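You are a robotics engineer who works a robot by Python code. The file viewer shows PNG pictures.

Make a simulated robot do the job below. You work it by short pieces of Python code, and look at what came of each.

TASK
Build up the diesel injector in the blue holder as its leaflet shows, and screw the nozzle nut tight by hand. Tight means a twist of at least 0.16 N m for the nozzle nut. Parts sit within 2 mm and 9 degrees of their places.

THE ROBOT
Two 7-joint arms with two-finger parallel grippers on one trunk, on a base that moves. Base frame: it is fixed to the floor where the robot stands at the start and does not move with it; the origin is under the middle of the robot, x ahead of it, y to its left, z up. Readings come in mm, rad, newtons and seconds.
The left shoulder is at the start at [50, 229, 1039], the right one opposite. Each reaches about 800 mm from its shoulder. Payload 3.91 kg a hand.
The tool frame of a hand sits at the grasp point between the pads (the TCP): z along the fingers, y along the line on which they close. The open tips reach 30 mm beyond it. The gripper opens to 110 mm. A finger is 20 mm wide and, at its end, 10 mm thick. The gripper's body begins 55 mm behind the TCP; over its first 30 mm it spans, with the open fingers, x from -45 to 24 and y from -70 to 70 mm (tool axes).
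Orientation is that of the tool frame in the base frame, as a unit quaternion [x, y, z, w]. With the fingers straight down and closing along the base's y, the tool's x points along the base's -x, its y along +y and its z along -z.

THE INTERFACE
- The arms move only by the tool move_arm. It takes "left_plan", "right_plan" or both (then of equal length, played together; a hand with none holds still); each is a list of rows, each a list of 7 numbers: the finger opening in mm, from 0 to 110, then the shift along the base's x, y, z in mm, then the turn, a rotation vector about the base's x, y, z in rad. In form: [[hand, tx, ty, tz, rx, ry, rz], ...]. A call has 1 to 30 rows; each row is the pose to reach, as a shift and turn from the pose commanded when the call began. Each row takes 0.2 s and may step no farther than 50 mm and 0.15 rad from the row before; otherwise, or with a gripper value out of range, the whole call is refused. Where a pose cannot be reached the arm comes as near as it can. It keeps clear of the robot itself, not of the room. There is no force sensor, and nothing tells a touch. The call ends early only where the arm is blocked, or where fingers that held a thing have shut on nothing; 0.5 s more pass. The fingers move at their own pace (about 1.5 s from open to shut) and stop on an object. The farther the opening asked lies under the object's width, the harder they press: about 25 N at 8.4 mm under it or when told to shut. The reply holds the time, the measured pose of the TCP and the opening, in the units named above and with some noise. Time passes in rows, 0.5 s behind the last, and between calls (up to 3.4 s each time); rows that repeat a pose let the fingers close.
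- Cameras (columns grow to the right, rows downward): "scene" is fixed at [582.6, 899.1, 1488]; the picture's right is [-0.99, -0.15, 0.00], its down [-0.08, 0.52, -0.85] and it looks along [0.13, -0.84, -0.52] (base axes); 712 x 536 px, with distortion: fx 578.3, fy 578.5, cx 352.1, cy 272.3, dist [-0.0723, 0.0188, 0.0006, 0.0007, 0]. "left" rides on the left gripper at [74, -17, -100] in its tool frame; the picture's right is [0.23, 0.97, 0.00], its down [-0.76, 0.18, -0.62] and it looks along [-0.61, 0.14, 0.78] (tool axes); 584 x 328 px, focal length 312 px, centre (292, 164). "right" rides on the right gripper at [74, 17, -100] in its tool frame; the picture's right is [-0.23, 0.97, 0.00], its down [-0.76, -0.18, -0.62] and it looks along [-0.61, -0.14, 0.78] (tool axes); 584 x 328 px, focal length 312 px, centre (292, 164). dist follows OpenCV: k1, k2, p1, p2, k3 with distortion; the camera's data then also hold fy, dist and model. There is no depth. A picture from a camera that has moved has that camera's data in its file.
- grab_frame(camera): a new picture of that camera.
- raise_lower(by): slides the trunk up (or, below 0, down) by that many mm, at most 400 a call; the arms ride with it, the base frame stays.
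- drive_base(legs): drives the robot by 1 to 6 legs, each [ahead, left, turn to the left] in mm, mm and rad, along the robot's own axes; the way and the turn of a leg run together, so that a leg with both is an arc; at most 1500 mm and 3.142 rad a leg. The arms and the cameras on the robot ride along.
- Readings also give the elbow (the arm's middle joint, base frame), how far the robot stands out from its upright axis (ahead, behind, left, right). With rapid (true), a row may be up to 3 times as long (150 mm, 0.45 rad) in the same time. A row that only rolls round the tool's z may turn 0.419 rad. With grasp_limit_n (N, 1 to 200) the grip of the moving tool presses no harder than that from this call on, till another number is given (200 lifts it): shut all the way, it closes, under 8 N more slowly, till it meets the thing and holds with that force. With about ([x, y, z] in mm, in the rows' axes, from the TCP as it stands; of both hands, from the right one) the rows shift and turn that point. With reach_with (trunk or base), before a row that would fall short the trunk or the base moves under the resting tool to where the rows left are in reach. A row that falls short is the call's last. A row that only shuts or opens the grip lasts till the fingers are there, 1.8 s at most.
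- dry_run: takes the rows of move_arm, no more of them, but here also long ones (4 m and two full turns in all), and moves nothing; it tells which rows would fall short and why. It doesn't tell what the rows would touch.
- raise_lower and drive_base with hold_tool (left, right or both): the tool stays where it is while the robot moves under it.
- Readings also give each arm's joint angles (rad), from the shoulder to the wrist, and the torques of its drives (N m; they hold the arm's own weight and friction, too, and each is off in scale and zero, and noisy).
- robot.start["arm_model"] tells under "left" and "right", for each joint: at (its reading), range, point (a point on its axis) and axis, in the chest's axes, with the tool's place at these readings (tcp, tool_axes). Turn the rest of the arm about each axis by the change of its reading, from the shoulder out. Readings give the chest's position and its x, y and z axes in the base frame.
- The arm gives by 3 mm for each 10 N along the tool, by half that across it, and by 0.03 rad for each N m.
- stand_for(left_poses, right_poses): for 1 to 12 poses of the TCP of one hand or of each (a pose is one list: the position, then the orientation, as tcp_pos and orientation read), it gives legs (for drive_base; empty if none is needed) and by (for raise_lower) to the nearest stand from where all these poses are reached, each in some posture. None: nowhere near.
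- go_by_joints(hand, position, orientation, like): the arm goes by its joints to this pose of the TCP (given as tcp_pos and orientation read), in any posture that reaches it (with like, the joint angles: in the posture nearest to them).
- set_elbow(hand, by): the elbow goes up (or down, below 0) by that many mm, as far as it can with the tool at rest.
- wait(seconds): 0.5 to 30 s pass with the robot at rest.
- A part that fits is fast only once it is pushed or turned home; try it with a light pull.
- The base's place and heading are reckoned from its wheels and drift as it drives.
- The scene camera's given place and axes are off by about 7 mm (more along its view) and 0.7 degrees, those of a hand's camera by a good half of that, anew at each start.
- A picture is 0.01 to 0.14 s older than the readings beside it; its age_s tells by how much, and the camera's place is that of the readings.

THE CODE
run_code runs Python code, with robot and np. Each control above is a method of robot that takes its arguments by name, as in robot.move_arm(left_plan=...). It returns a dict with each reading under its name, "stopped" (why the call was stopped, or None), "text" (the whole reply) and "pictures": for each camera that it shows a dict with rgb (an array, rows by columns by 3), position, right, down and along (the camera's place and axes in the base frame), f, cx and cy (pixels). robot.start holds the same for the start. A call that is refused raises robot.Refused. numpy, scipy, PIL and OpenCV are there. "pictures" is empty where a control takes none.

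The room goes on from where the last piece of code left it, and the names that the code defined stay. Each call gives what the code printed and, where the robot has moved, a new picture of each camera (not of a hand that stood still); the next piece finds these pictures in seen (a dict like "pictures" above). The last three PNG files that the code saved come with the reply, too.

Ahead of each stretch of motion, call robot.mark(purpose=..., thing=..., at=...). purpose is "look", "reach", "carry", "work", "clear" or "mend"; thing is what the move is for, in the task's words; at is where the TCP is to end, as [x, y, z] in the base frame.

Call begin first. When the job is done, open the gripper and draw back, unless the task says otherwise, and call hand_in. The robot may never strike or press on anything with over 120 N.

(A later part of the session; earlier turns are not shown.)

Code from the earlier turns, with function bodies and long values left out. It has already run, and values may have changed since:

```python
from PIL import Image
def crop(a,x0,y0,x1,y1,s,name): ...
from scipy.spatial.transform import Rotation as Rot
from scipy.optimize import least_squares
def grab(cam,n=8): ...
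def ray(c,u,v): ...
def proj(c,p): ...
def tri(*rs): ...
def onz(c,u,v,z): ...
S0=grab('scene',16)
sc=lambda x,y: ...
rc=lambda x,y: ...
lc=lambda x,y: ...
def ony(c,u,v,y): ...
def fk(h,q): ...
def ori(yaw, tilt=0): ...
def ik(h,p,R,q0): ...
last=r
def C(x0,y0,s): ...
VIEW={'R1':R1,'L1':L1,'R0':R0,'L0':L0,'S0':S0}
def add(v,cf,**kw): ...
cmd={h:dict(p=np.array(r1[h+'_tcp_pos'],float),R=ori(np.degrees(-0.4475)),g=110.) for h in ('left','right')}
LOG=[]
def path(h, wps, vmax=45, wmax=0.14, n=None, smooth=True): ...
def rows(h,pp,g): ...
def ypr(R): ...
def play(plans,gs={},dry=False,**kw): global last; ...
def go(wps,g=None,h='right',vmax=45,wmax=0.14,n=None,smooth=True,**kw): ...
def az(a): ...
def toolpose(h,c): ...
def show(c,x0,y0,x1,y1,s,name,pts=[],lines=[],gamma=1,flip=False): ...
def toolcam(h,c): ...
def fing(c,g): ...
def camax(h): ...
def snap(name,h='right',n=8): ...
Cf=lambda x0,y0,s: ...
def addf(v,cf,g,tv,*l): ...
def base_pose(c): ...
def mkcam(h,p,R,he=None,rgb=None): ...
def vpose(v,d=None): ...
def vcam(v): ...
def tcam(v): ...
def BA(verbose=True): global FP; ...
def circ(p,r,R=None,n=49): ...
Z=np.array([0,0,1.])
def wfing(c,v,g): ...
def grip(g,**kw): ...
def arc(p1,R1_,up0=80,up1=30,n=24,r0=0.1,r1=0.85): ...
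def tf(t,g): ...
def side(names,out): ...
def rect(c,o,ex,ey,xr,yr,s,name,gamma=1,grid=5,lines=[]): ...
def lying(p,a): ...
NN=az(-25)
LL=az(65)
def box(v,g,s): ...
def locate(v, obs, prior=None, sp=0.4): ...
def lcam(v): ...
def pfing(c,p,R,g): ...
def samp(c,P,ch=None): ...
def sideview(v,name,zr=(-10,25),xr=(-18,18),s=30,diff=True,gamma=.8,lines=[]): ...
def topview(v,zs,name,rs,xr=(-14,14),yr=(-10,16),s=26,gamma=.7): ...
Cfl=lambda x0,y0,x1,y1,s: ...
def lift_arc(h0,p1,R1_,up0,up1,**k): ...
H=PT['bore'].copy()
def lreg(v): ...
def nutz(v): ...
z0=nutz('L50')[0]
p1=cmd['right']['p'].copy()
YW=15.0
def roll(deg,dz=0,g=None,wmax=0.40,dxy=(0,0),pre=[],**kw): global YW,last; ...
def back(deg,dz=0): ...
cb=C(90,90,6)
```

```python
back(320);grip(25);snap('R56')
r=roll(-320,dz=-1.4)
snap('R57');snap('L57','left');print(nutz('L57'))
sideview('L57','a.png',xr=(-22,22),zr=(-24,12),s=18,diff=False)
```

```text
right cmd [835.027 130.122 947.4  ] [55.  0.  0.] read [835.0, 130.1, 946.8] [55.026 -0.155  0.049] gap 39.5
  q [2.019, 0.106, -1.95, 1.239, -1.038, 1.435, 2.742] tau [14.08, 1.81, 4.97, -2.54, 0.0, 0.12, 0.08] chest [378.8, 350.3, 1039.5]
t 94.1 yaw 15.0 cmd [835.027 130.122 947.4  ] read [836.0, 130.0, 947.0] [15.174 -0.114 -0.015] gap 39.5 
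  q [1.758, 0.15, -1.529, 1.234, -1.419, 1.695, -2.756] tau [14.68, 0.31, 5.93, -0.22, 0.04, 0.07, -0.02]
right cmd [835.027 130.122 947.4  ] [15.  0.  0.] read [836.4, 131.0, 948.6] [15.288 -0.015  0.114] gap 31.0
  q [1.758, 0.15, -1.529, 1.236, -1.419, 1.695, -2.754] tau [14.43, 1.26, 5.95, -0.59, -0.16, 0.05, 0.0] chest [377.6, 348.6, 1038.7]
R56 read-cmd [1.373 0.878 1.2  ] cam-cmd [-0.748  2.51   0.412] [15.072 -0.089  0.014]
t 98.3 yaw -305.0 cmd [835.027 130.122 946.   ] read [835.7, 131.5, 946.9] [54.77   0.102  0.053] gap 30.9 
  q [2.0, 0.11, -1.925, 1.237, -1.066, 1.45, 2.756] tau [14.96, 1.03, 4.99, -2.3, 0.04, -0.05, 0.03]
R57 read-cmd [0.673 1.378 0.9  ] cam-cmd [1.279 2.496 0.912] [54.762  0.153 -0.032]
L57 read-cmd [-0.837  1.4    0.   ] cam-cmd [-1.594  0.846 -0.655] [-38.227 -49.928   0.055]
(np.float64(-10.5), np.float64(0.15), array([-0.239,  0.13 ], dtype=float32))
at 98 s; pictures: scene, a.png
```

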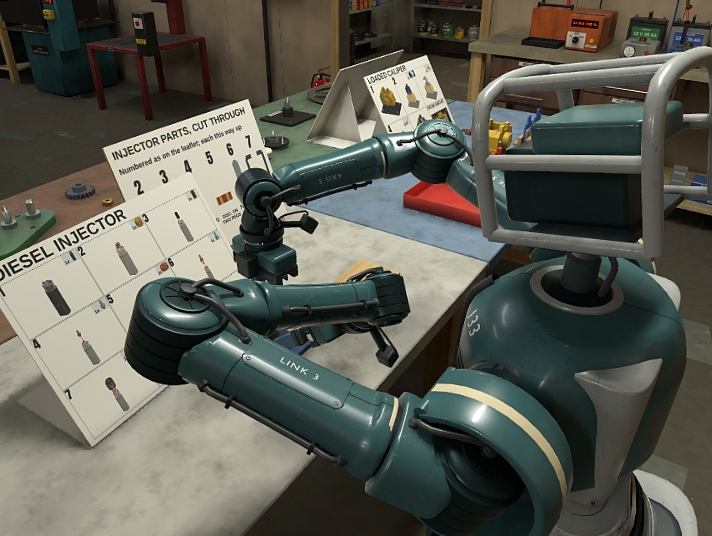

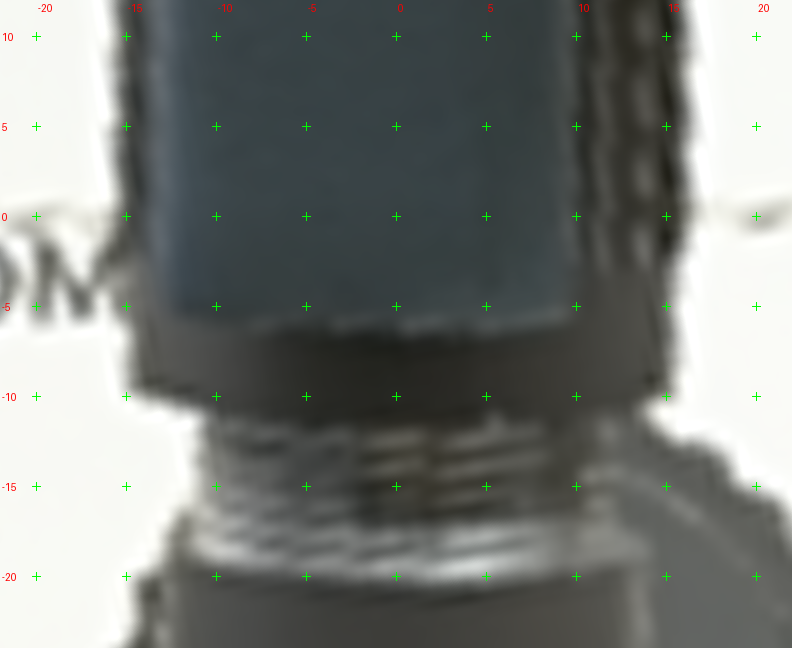

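```python
back(320);grip(25);snap('R58')
r=roll(-320,dz=-1.4,wmax=.36)
snap('R59');snap('L59','left');print(nutz('L59'))
sideview('L59','a.png',xr=(-22,22),zr=(-24,12),s=18,diff=False)
def cmpv(vs,name):
    for v in vs: show(VIEW[v],250,85,330,205,7,f'/tmp/w/{v}.bmp',gamma=.6)
    side([f'/tmp/w/{v}.bmp' for v in vs],name)
cmpv(['R58','R59'],'b.png')
```

```text
right cmd [835.027 130.122 946.   ] [55.  0.  0.] read [835.7, 131.6, 946.9] [54.77   0.102  0.053] gap 39.5
  q [2.0, 0.11, -1.925, 1.237, -1.066, 1.45, 2.756] tau [14.0, 1.61, 5.0, -2.1, -0.03, 0.09, -0.07] chest [379.1, 348.9, 1039.4]
t 102.2 yaw 15.0 cmd [835.027 130.122 946.   ] read [835.4, 131.5, 946.6] [15.515  0.015 -0.114] gap 39.5 
  q [1.744, 0.148, -1.515, 1.237, -1.438, 1.705, -2.754] tau [14.55, 0.2, 5.65, -0.39, -0.03, 0.11, 0.02]
right cmd [835.027 130.122 946.   ] [15.  0.  0.] read [835.4, 131.5, 946.6] [15.515  0.015 -0.114] gap 29.7
  q [1.744, 0.148, -1.515, 1.237, -1.436, 1.705, -2.754] tau [14.58, 1.13, 5.53, -0.26, -0.05, 0.04, 0.0] chest [378.8, 349.6, 1039.9]
R58 read-cmd [0.373 1.378 0.6  ] cam-cmd [-1.008  2.254  1.032] [15.321  0.177 -0.204]
t 107.3 yaw -305.0 cmd [835.027 130.122 944.6  ] read [834.0, 132.1, 943.1] [55.181  0.     0.   ] gap 29.6 
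  q [1.998, 0.113, -1.922, 1.239, -1.07, 1.45, 2.752] tau [16.45, 2.18, 6.59, -3.24, -0.01, 0.18, -0.06]
R59 read-cmd [-1.027  1.978 -1.5  ] cam-cmd [0.858 1.901 1.588] [55.068 -0.019  0.124]
L59 read-cmd [-0.637  1.4   -0.1  ] cam-cmd [-1.395  0.749 -0.793] [-38.218 -49.911   0.044]
(np.float64(-11.8), np.float64(0.25), array([-0.296,  0.158], dtype=float32))
at 107 s; pictures: scene, a.png, b.png
```

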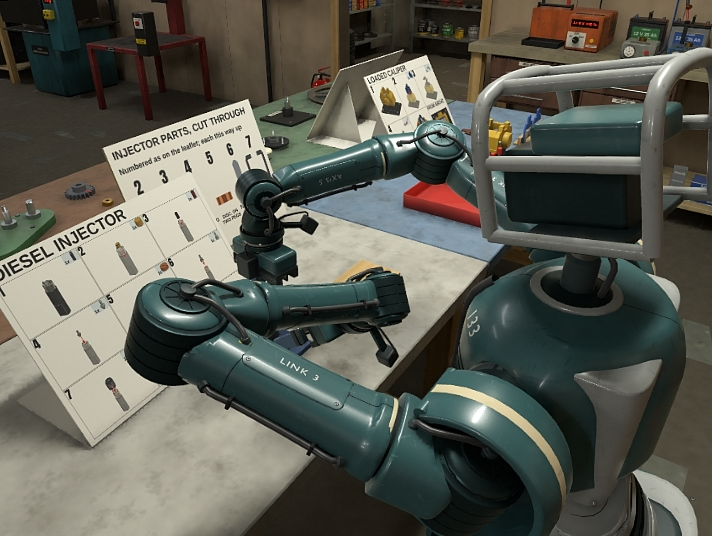

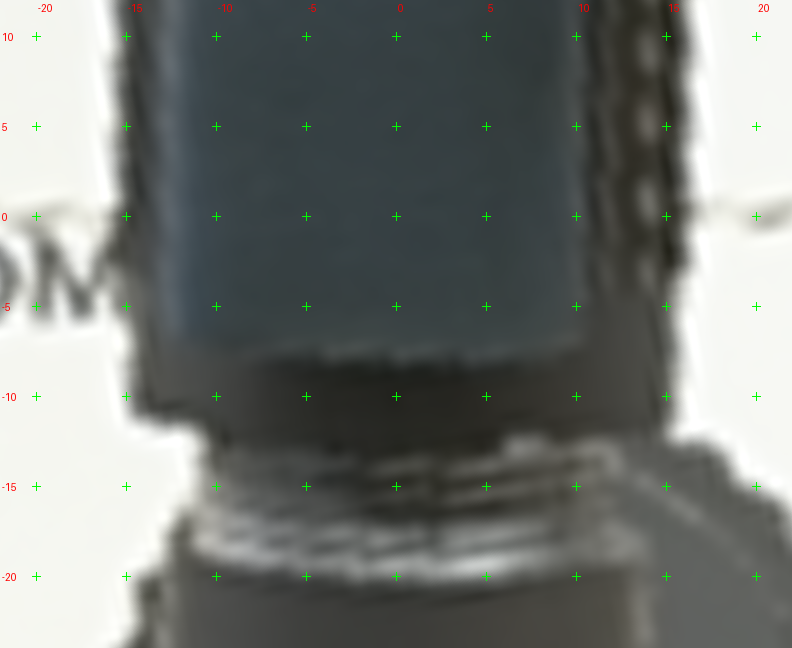

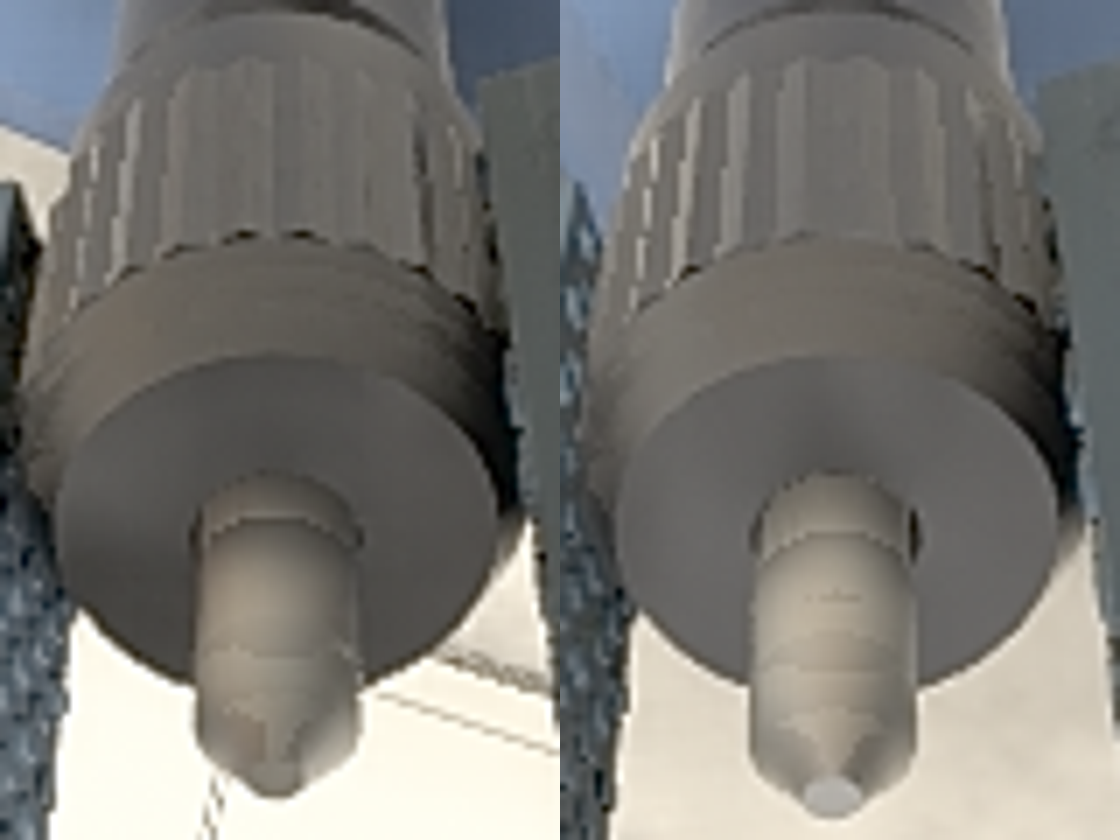

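```python
back(320);grip(22);snap('R60')
r=roll(-100,dz=-1.2,wmax=.3)
def tq(r): return r['right_joint torques'][6]
def lag(r): return (ypr(Rot.from_quat(r['right_orientation']))[0]-YW+180)%360-180
print('tq',tq(r),'lag',lag(r))
while abs(tq(r))<0.2 and lag(r)<1.0 and YW>-280 and not r['stopped']:
    r=roll(-25,dz=-0.1,wmax=.22);print('tq',tq(r),'lag',lag(r))
snap('R61');snap('L61','left');print(nutz('L61'))
sideview('L61','a.png',xr=(-22,22),zr=(-24,12),s=18,diff=False)
cmpv(['R60','R61'],'b.png')
```

```text
right cmd [835.027 130.122 944.6  ] [55.  0.  0.] read [834.7, 131.5, 944.0] [55.181 -0.053  0.102] gap 39.8
  q [1.998, 0.113, -1.92, 1.241, -1.068, 1.45, 2.752] tau [14.23, 1.58, 5.06, -2.31, -0.07, 0.0, 0.02] chest [378.7, 349.6, 1039.6]
t 112.0 yaw 15.0 cmd [835.027 130.122 944.6  ] read [835.9, 130.2, 944.8] [15.174  0.098  0.129] gap 39.8 
  q [1.744, 0.15, -1.518, 1.234, -1.431, 1.7, -2.756] tau [14.46, 1.22, 6.0, -0.34, -0.03, 0.13, 0.01]
right cmd [835.027 130.122 944.6  ] [15.  0.  0.] read [835.7, 130.3, 944.7] [15.174  0.098  0.129] gap 30.6
  q [1.744, 0.15, -1.518, 1.236, -1.429, 1.7, -2.756] tau [14.94, 0.62, 5.77, -0.72, -0.12, 0.1, 0.04] chest [378.8, 349.7, 1039.6]
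R60 read-cmd [0.673 0.178 0.1  ] cam-cmd [0.785 2.142 0.971] [15.151  0.103  0.319]
t 114.5 yaw -85.0 cmd [835.027 130.122 943.4  ] read [835.1, 131.9, 944.1] [-85.134  -0.014   0.324] gap 30.6 
  q [1.803, 0.155, -1.613, 1.248, -1.353, 1.634, -1.009] tau [13.36, 1.5, 4.61, -0.12, 0.29, 0.49, 0.03]
tq 0.03 lag -0.13363682634803808
t 115.2 yaw -110.0 cmd [835.027 130.122 943.3  ] read [835.4, 132.0, 944.0] [-110.044    0.094    0.066] gap 30.6 
  q [1.815, 0.15, -1.634, 1.241, -1.335, 1.623, -0.579] tau [13.7, 0.64, 4.93, -0.7, 0.19, 0.29, 0.05]
tq 0.05 lag -0.04408167067680324
t 116.0 yaw -135.0 cmd [835.027 130.122 943.2  ] read [835.5, 132.0, 943.9] [-134.566    0.106    0.044] gap 30.6 
  q [1.827, 0.15, -1.655, 1.241, -1.316, 1.609, -0.154] tau [13.97, 0.45, 4.48, -0.76, 0.07, 0.14, 0.23]
tq 0.23 lag 0.4337842896966606
R61 read-cmd [0.473 1.878 0.7  ] cam-cmd [-0.751  1.995  1.78 ] [-134.713    0.151    0.081]
L61 read-cmd [-0.737  1.5    0.   ] cam-cmd [-1.582  0.963 -0.631] [-38.208 -49.94    0.043]
(np.float64(-12.5), np.float64(0.0), array([-0.356, -0.018], dtype=float32))
at 116 s; pictures: scene, right, a.png, b.png
```

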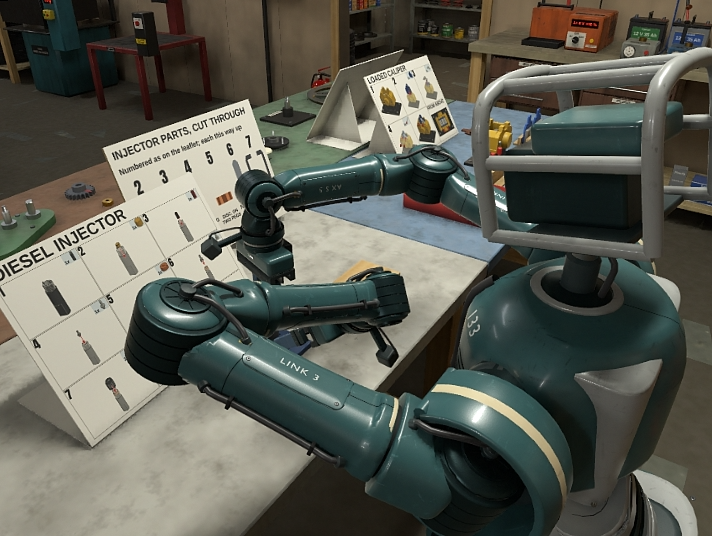

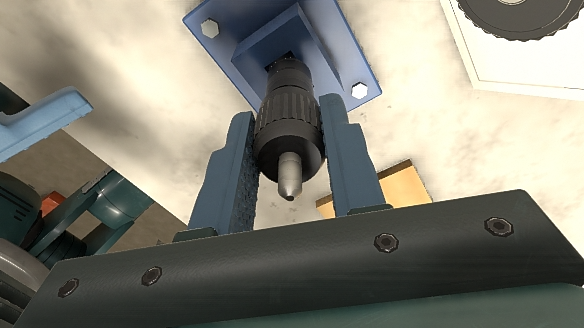

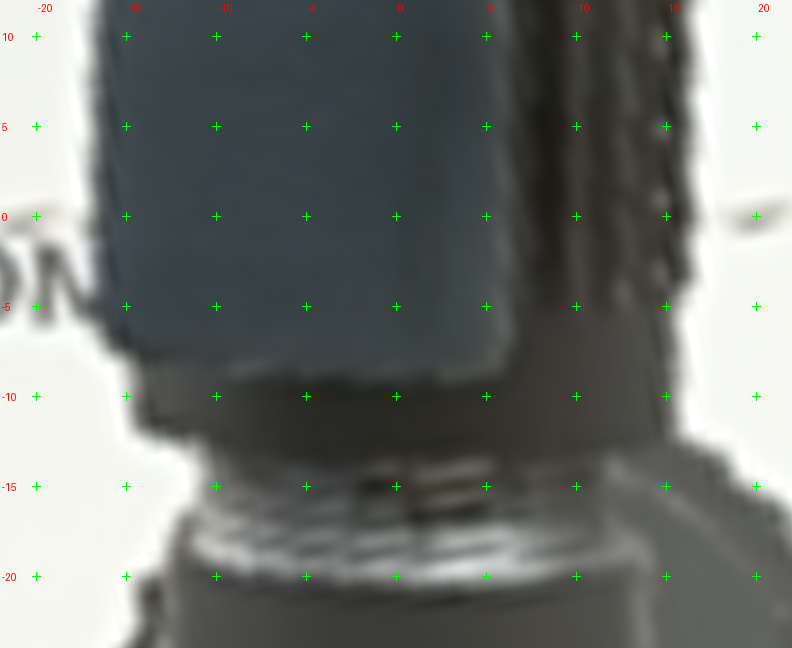

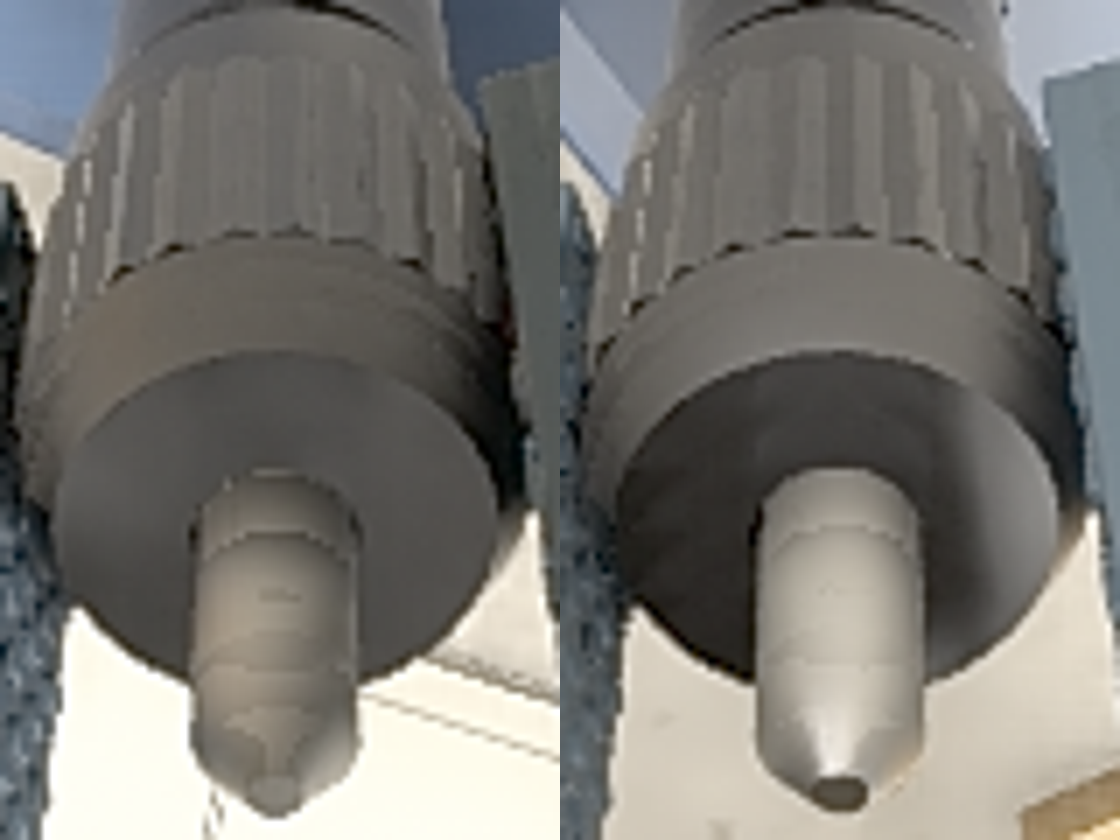

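```python
r=roll(-12,wmax=.08);print('tq',tq(r),'lag',lag(r))
snap('R62');snap('L62','left');print(nutz('L62'))
cmpv(['R61','R62'],'b.png')
print(np.mean([x[1]['right_joint torques'][6] for x in LOG[:40]]),np.std([x[1]['right_joint torques'][6] for x in LOG[:40]]))
```

```text
t 117.0 yaw -147.0 cmd [835.027 130.122 943.2  ] read [835.2, 131.7, 943.6] [-146.898    0.142   -0.077] gap 31.0 
  q [1.834, 0.152, -1.665, 1.246, -1.307, 1.6, 0.061] tau [13.53, 0.87, 4.47, -0.31, 0.35, 0.29, 0.14]
tq 0.14 lag 0.10217760701326029
R62 read-cmd [0.173 1.578 0.4  ] cam-cmd [-1.96  -0.692  1.688] [-146.856    0.139    0.107]
L62 read-cmd [-0.637  1.5    0.   ] cam-cmd [-1.489  0.854 -0.658] [-38.21  -49.928   0.04 ]
(np.float64(-12.55), np.float64(0.05), array([-0.325,  0.052], dtype=float32))
-0.01 0.042426406871192854
at 117 s; pictures: scene, right, b.png
```

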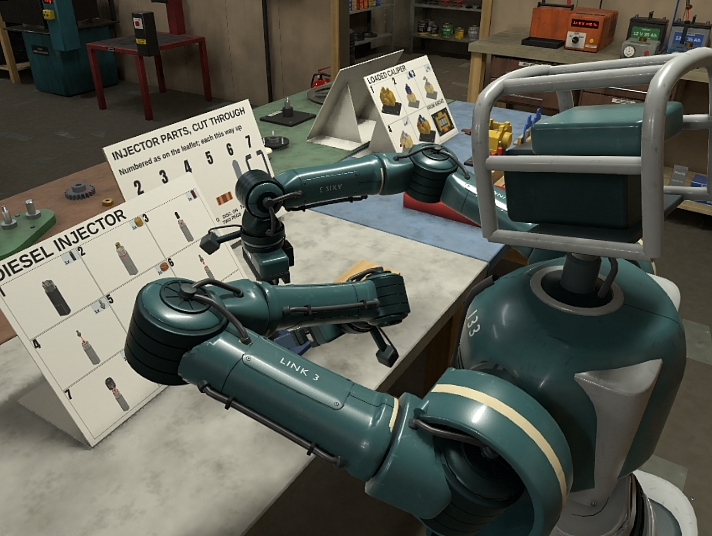

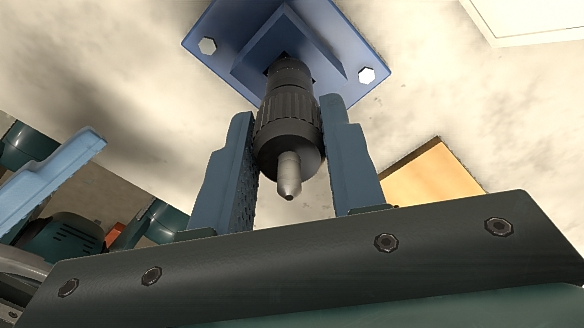

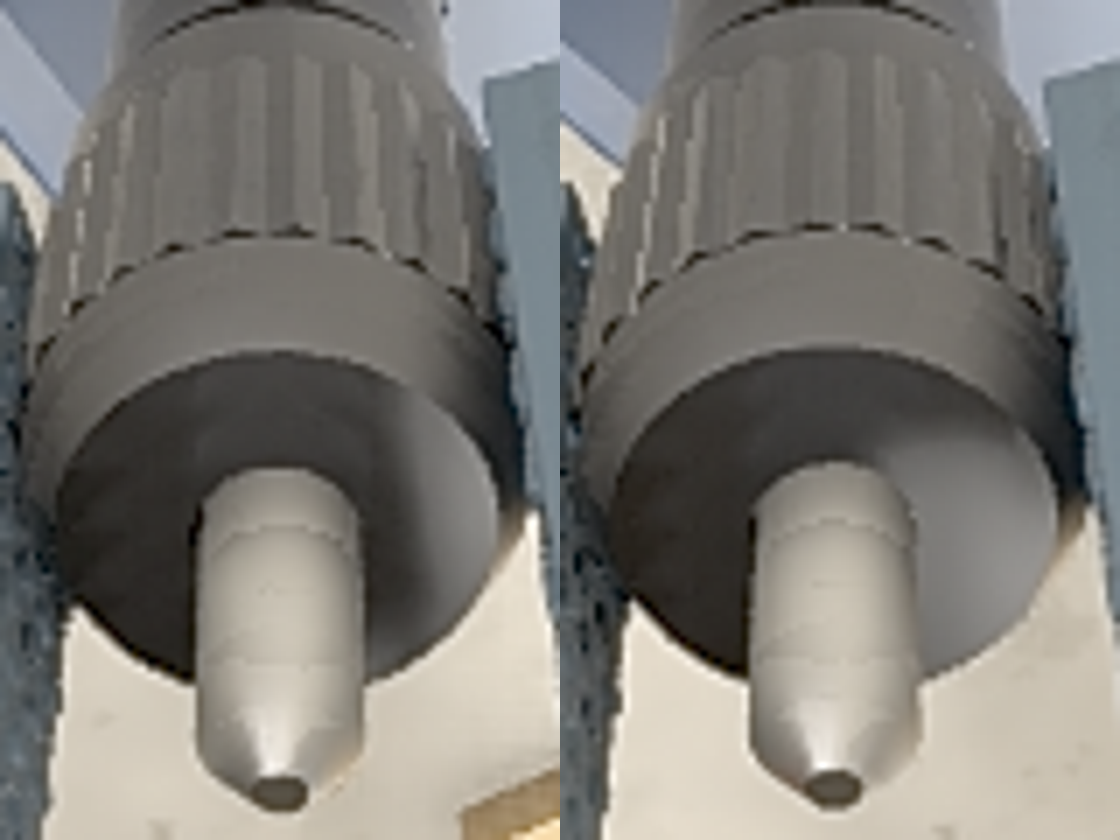

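```python
def nutfit(v):
    t=tcam(v);an=np.radians(np.r_[np.arange(-50,51,5),np.arange(110,150,4),np.arange(225,260,4)]);rr=np.arange(11,14,.05);zt=-2.0
    P=np.stack([np.cos(an)[:,None]*rr,np.sin(an)[:,None]*rr,np.full((len(an),len(rr)),zt)],-1)
    g=np.abs(np.gradient(samp(t,P),axis=1));re=rr[g.argmax(1)]
    s=least_squares(lambda x:x[0]*np.cos(an)+x[1]*np.sin(an)+x[2]-re,[0,0,12.5],loss='cauchy',f_scale=.1).x;return s
def unwrap(v):
    s=nutfit(v);t=tcam(v);an=np.radians(np.arange(-45,70,.1));zs=np.arange(3,30,.1)
    P=np.stack([s[0]+15.3*np.cos(an)[None,:]+0*zs[:,None],s[1]+15.3*np.sin(an)[None,:]+0*zs[:,None],zs[:,None]+0*an[None,:]],-1)
    g=samp(t,P);print(v,s);return g
def unw(vs,name):
    gs=[unwrap(v) for v in vs];Image.fromarray(np.vstack([np.clip(g/np.median(g)*120,0,255) for g in gs]).astype(np.uint8)).save(name);return gs
gs=unw(['R60','R61','R62'],'a.png')
for v in ('L59','L61','L62'): rect(lreg(v)[0],H,-LL,Z,(-20,20),(-66,50),9,f'/tmp/w/{v}.bmp',gamma=.6,grid=10)
side([f'/tmp/w/{v}.bmp' for v in ('L59','L61','L62')],'b.png')
```

```text
R60 [-0.063  0.291 12.826]
R61 [-0.111  0.259 12.81 ]
R62 [ 0.183  0.192 12.871]
at 117 s; pictures: a.png, b.png
```

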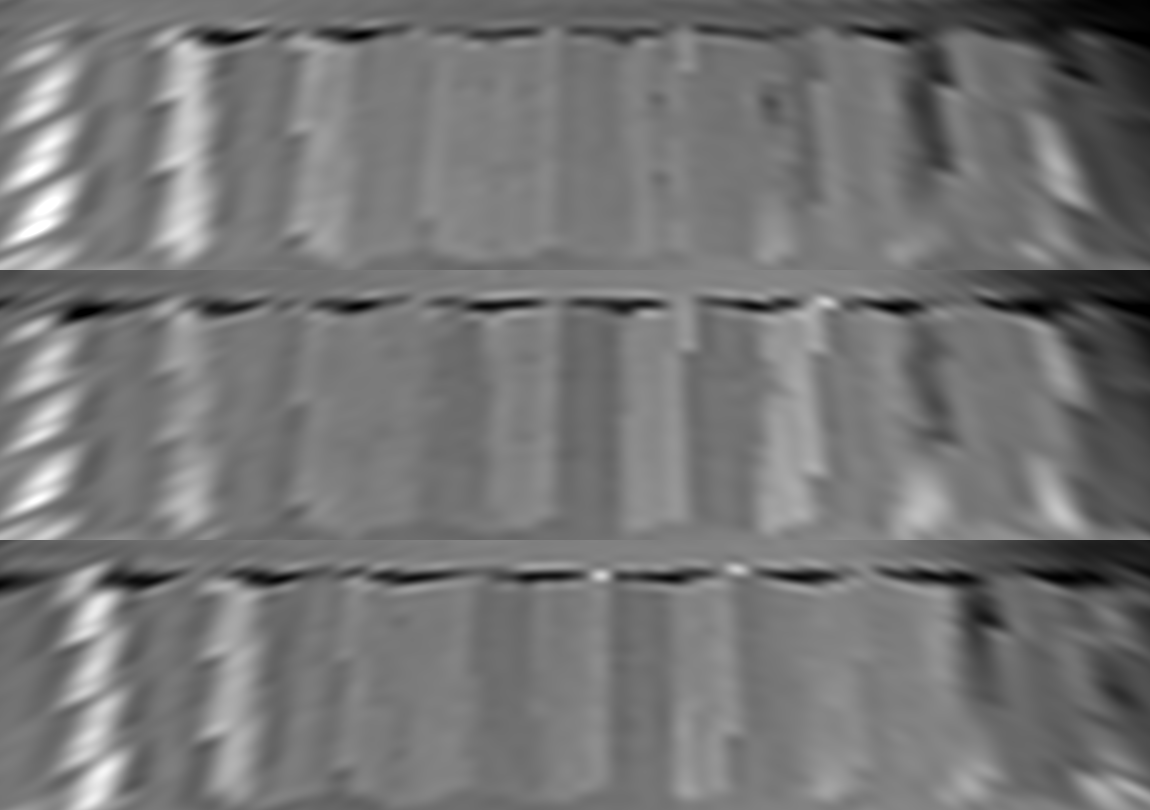

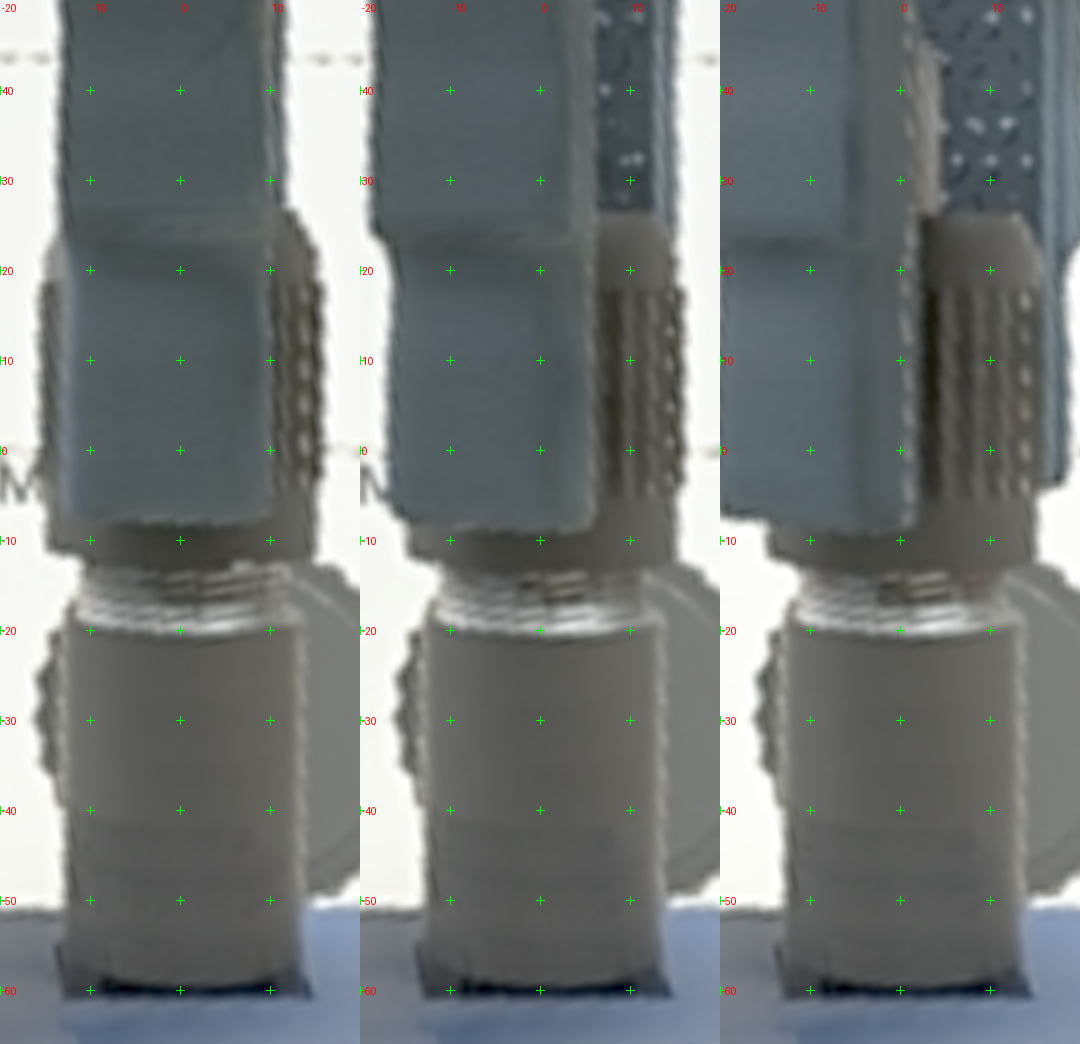

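```python
r=roll(-24,g=0,wmax=.1);print('tq',tq(r),'lag',lag(r))
snap('R63');snap('L63','left');print(nutz('L63'))
gs=unw(['R61','R62','R63'],'a.png')
for v in ('L61','L62','L63'): rect(lreg(v)[0],H,-LL,Z,(-20,20),(-24,50),12,f'/tmp/w/{v}.bmp',gamma=.6,grid=10)
side([f'/tmp/w/{v}.bmp' for v in ('L61','L62','L63')],'b.png')
```

```text
t 118.7 yaw -171.0 cmd [835.027 130.122 943.2  ] read [835.7, 131.0, 943.6] [-170.482    0.219    0.133] gap 30.0 
  q [1.85, 0.15, -1.689, 1.246, -1.288, 1.587, 0.468] tau [13.53, 1.13, 4.18, -1.18, 0.1, 0.14, 0.45]
tq 0.45 lag 0.5180255631162538
R63 read-cmd [0.673 0.878 0.4  ] cam-cmd [-2.931  2.245  0.098] [-170.412    0.314   -0.015]
L63 read-cmd [-0.837  1.5    0.   ] cam-cmd [-1.689  0.851 -0.634] [-38.221 -49.938   0.051]
(np.float64(-12.5), np.float64(-0.2), array([-0.289,  0.029], dtype=float32))
R61 [-0.111  0.259 12.81 ]
R62 [ 0.183  0.192 12.871]
R63 [ 0.253  0.101 12.917]
at 119 s; pictures: scene, right, a.png, b.png
```

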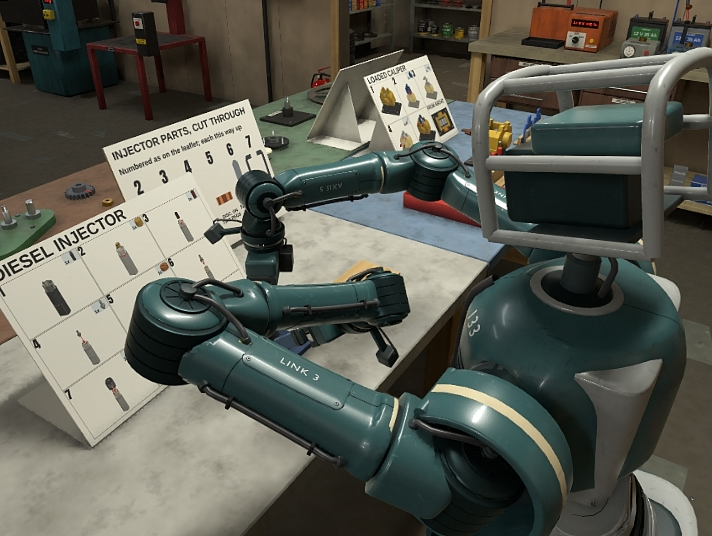

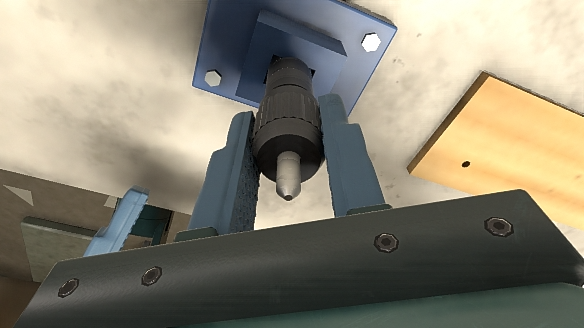

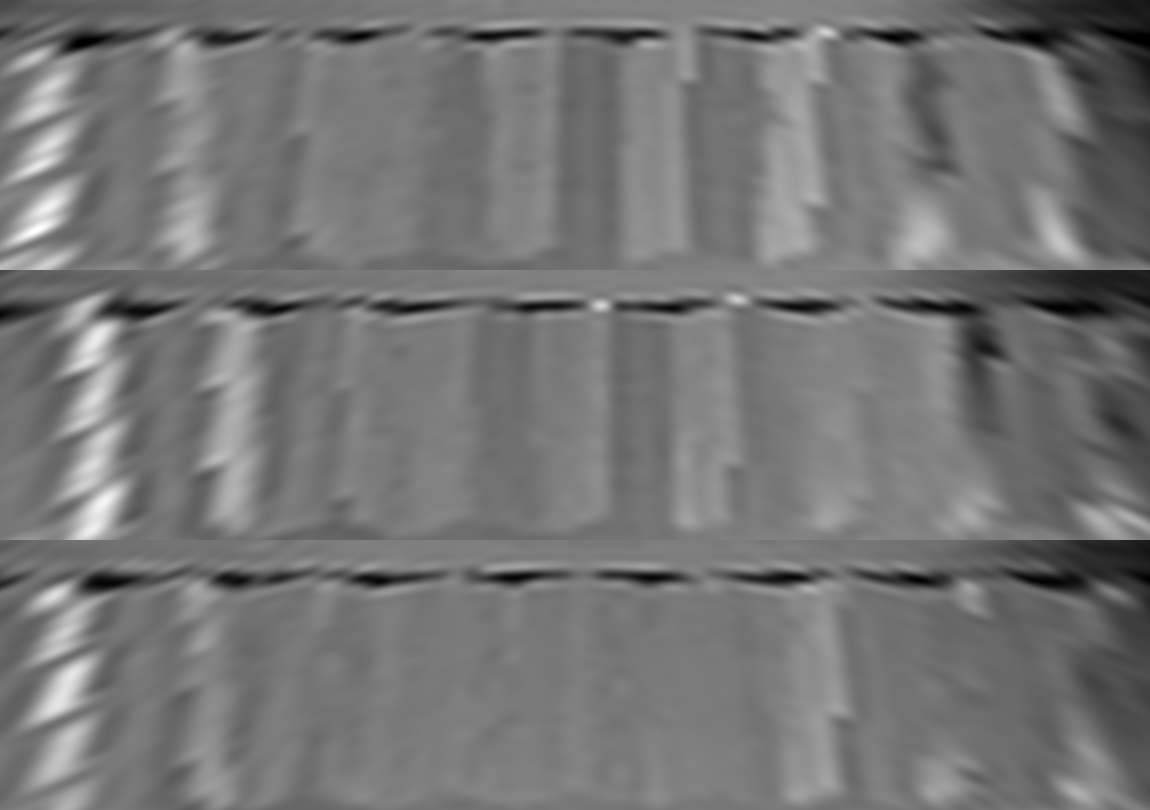

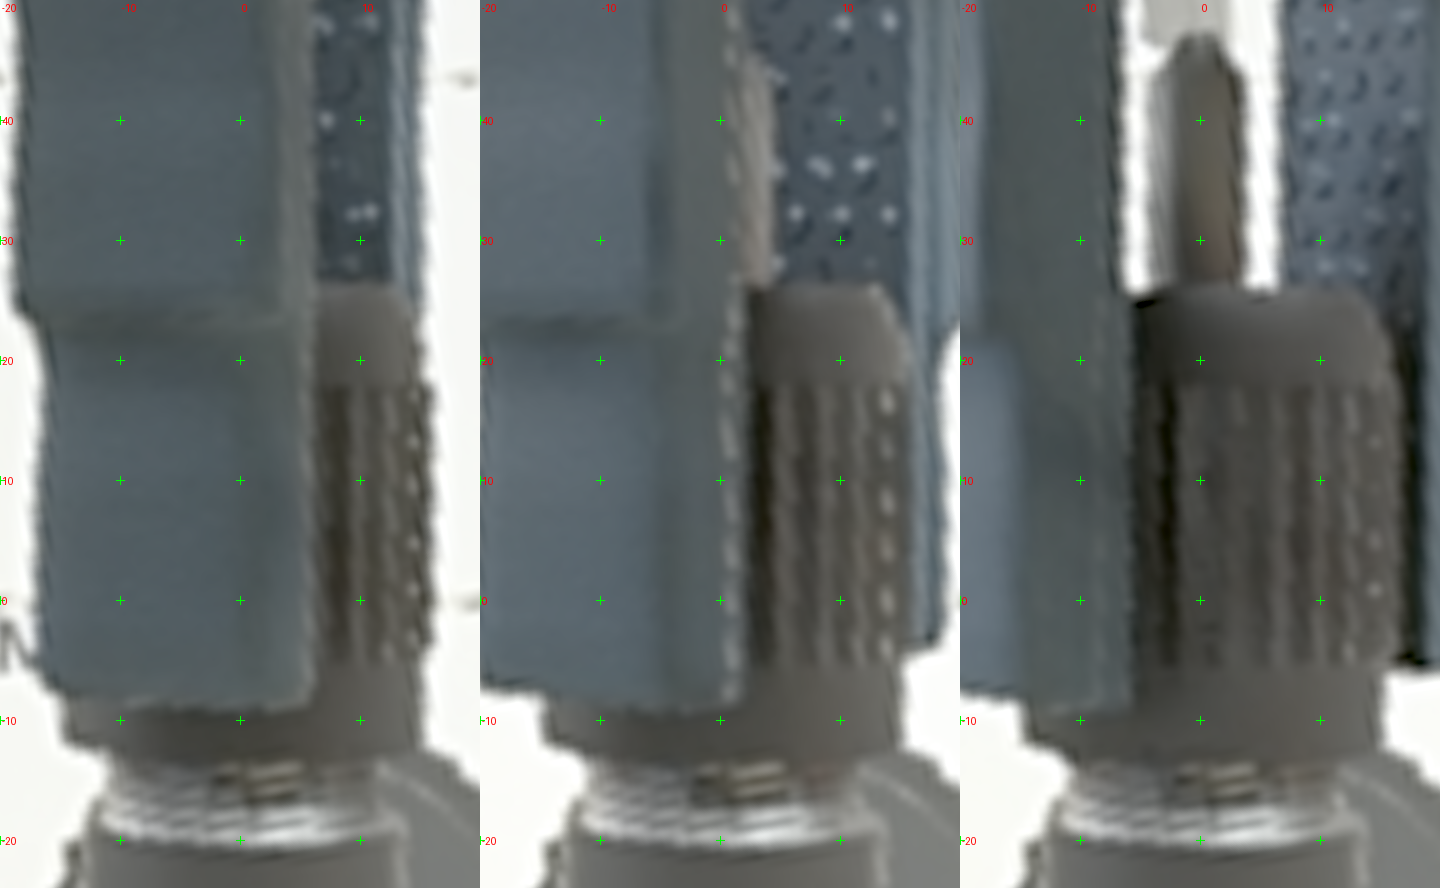

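```python
pe=cmd['right']['p']+150*Z-40*NN-50*LL
robot.mark(purpose='clear',thing='nozzle nut',at=pe.round(1).tolist())
r=grip(60)
snap('L64','left');print(nutz('L64'))
pr=path('right',lift_arc(75,pe,cmd['right']['R'],40,-10),35);n=len(pr)
pl=path('left',[(cmd['left']['p']-25*NN+25*LL+55*Z,cmd['left']['R'])],n=n)
r=play({'right':pr,'left':pl})
L65=snap('L65','left');R65=snap('R65')
show(L65,180,0,380,170,6,'a.png',flip=True,gamma=.8)
```

```text
right cmd [835.027 130.122 943.2  ] [-171.    0.    0.] read [834.6, 131.4, 942.6] [-170.939    0.123   -0.105] gap 60.2
  q [1.848, 0.15, -1.691, 1.248, -1.288, 1.585, 0.478] tau [14.98, 1.31, 5.58, -1.79, -0.06, 0.01, 0.02] chest [378.8, 349.6, 1039.9]
L64 read-cmd [-0.737  1.4    0.1  ] cam-cmd [-1.59   0.851 -0.545] [-38.219 -49.933   0.048]
(np.float64(-12.4), np.float64(0.25), array([-0.233, -0.054], dtype=float32))
right cmd [ 777.644  101.711 1093.2  ] [-171.    0.    0.] read [777.7, 104.0, 1092.2] [-170.825    0.238   -0.096] gap 60.2
  q [2.126, 0.265, -1.611, 1.271, -1.084, 1.82, 0.45] tau [13.21, 0.28, 5.14, -2.0, 0.02, 0.13, -0.07] chest [378.8, 349.6, 1040.2]
left cmd [730.745 216.423 990.5  ] [-38. -50.   0.] read [729.1, 219.6, 990.7] [-38.166 -49.904   0.124] gap 110.0
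  q [2.08, 0.466, -1.676, 2.409, 1.107, -1.475, 1.808] tau [6.13, 0.9, 4.18, -2.4, -0.92, 0.01, 0.06] chest [378.8, 349.6, 1040.2]
L65 read-cmd [-1.645  3.177  0.2  ] cam-cmd [-1.416  0.49  -0.932] [-38.081 -49.853  -0.021]
R65 read-cmd [ 0.056  2.289 -1.   ] cam-cmd [-1.421  2.725  0.05 ] [-171.003    0.138   -0.094]
at 121 s; pictures: scene, right, left, a.png
```

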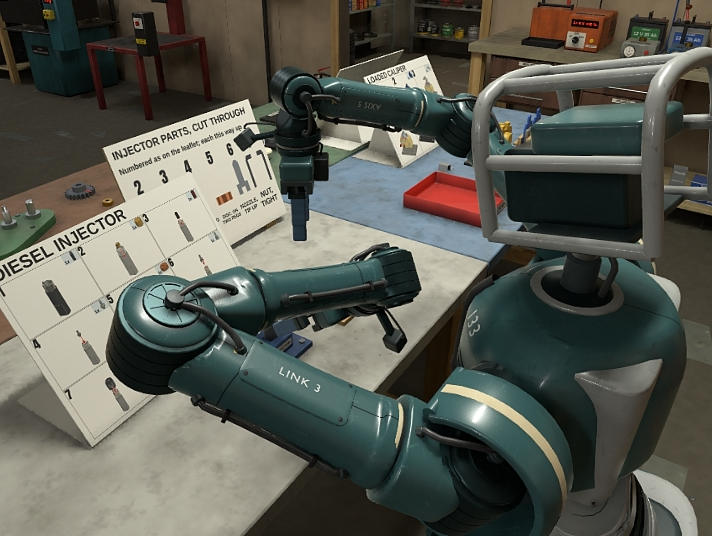

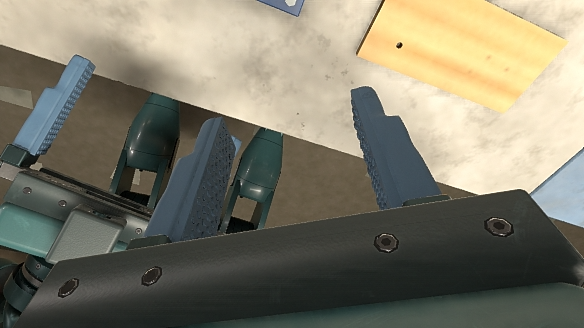

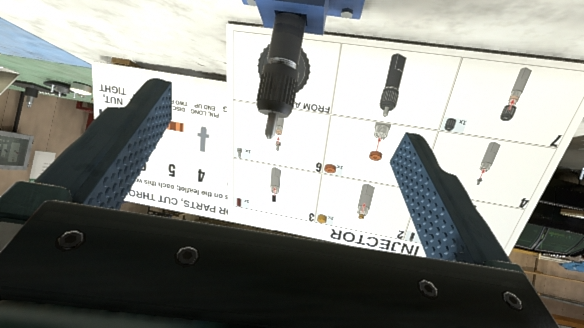

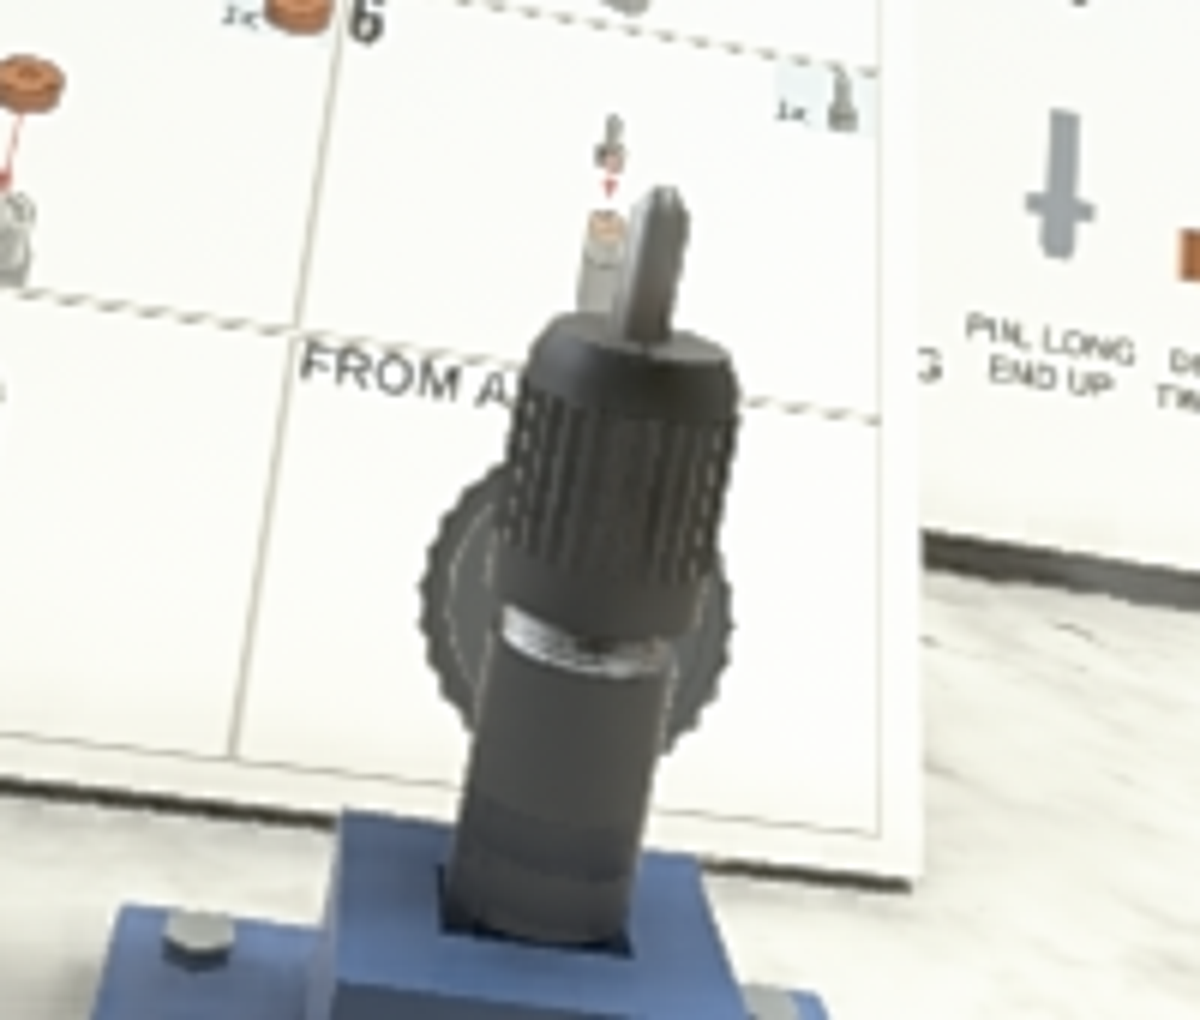

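Request:
hand_in()

```text
Handed in.
```

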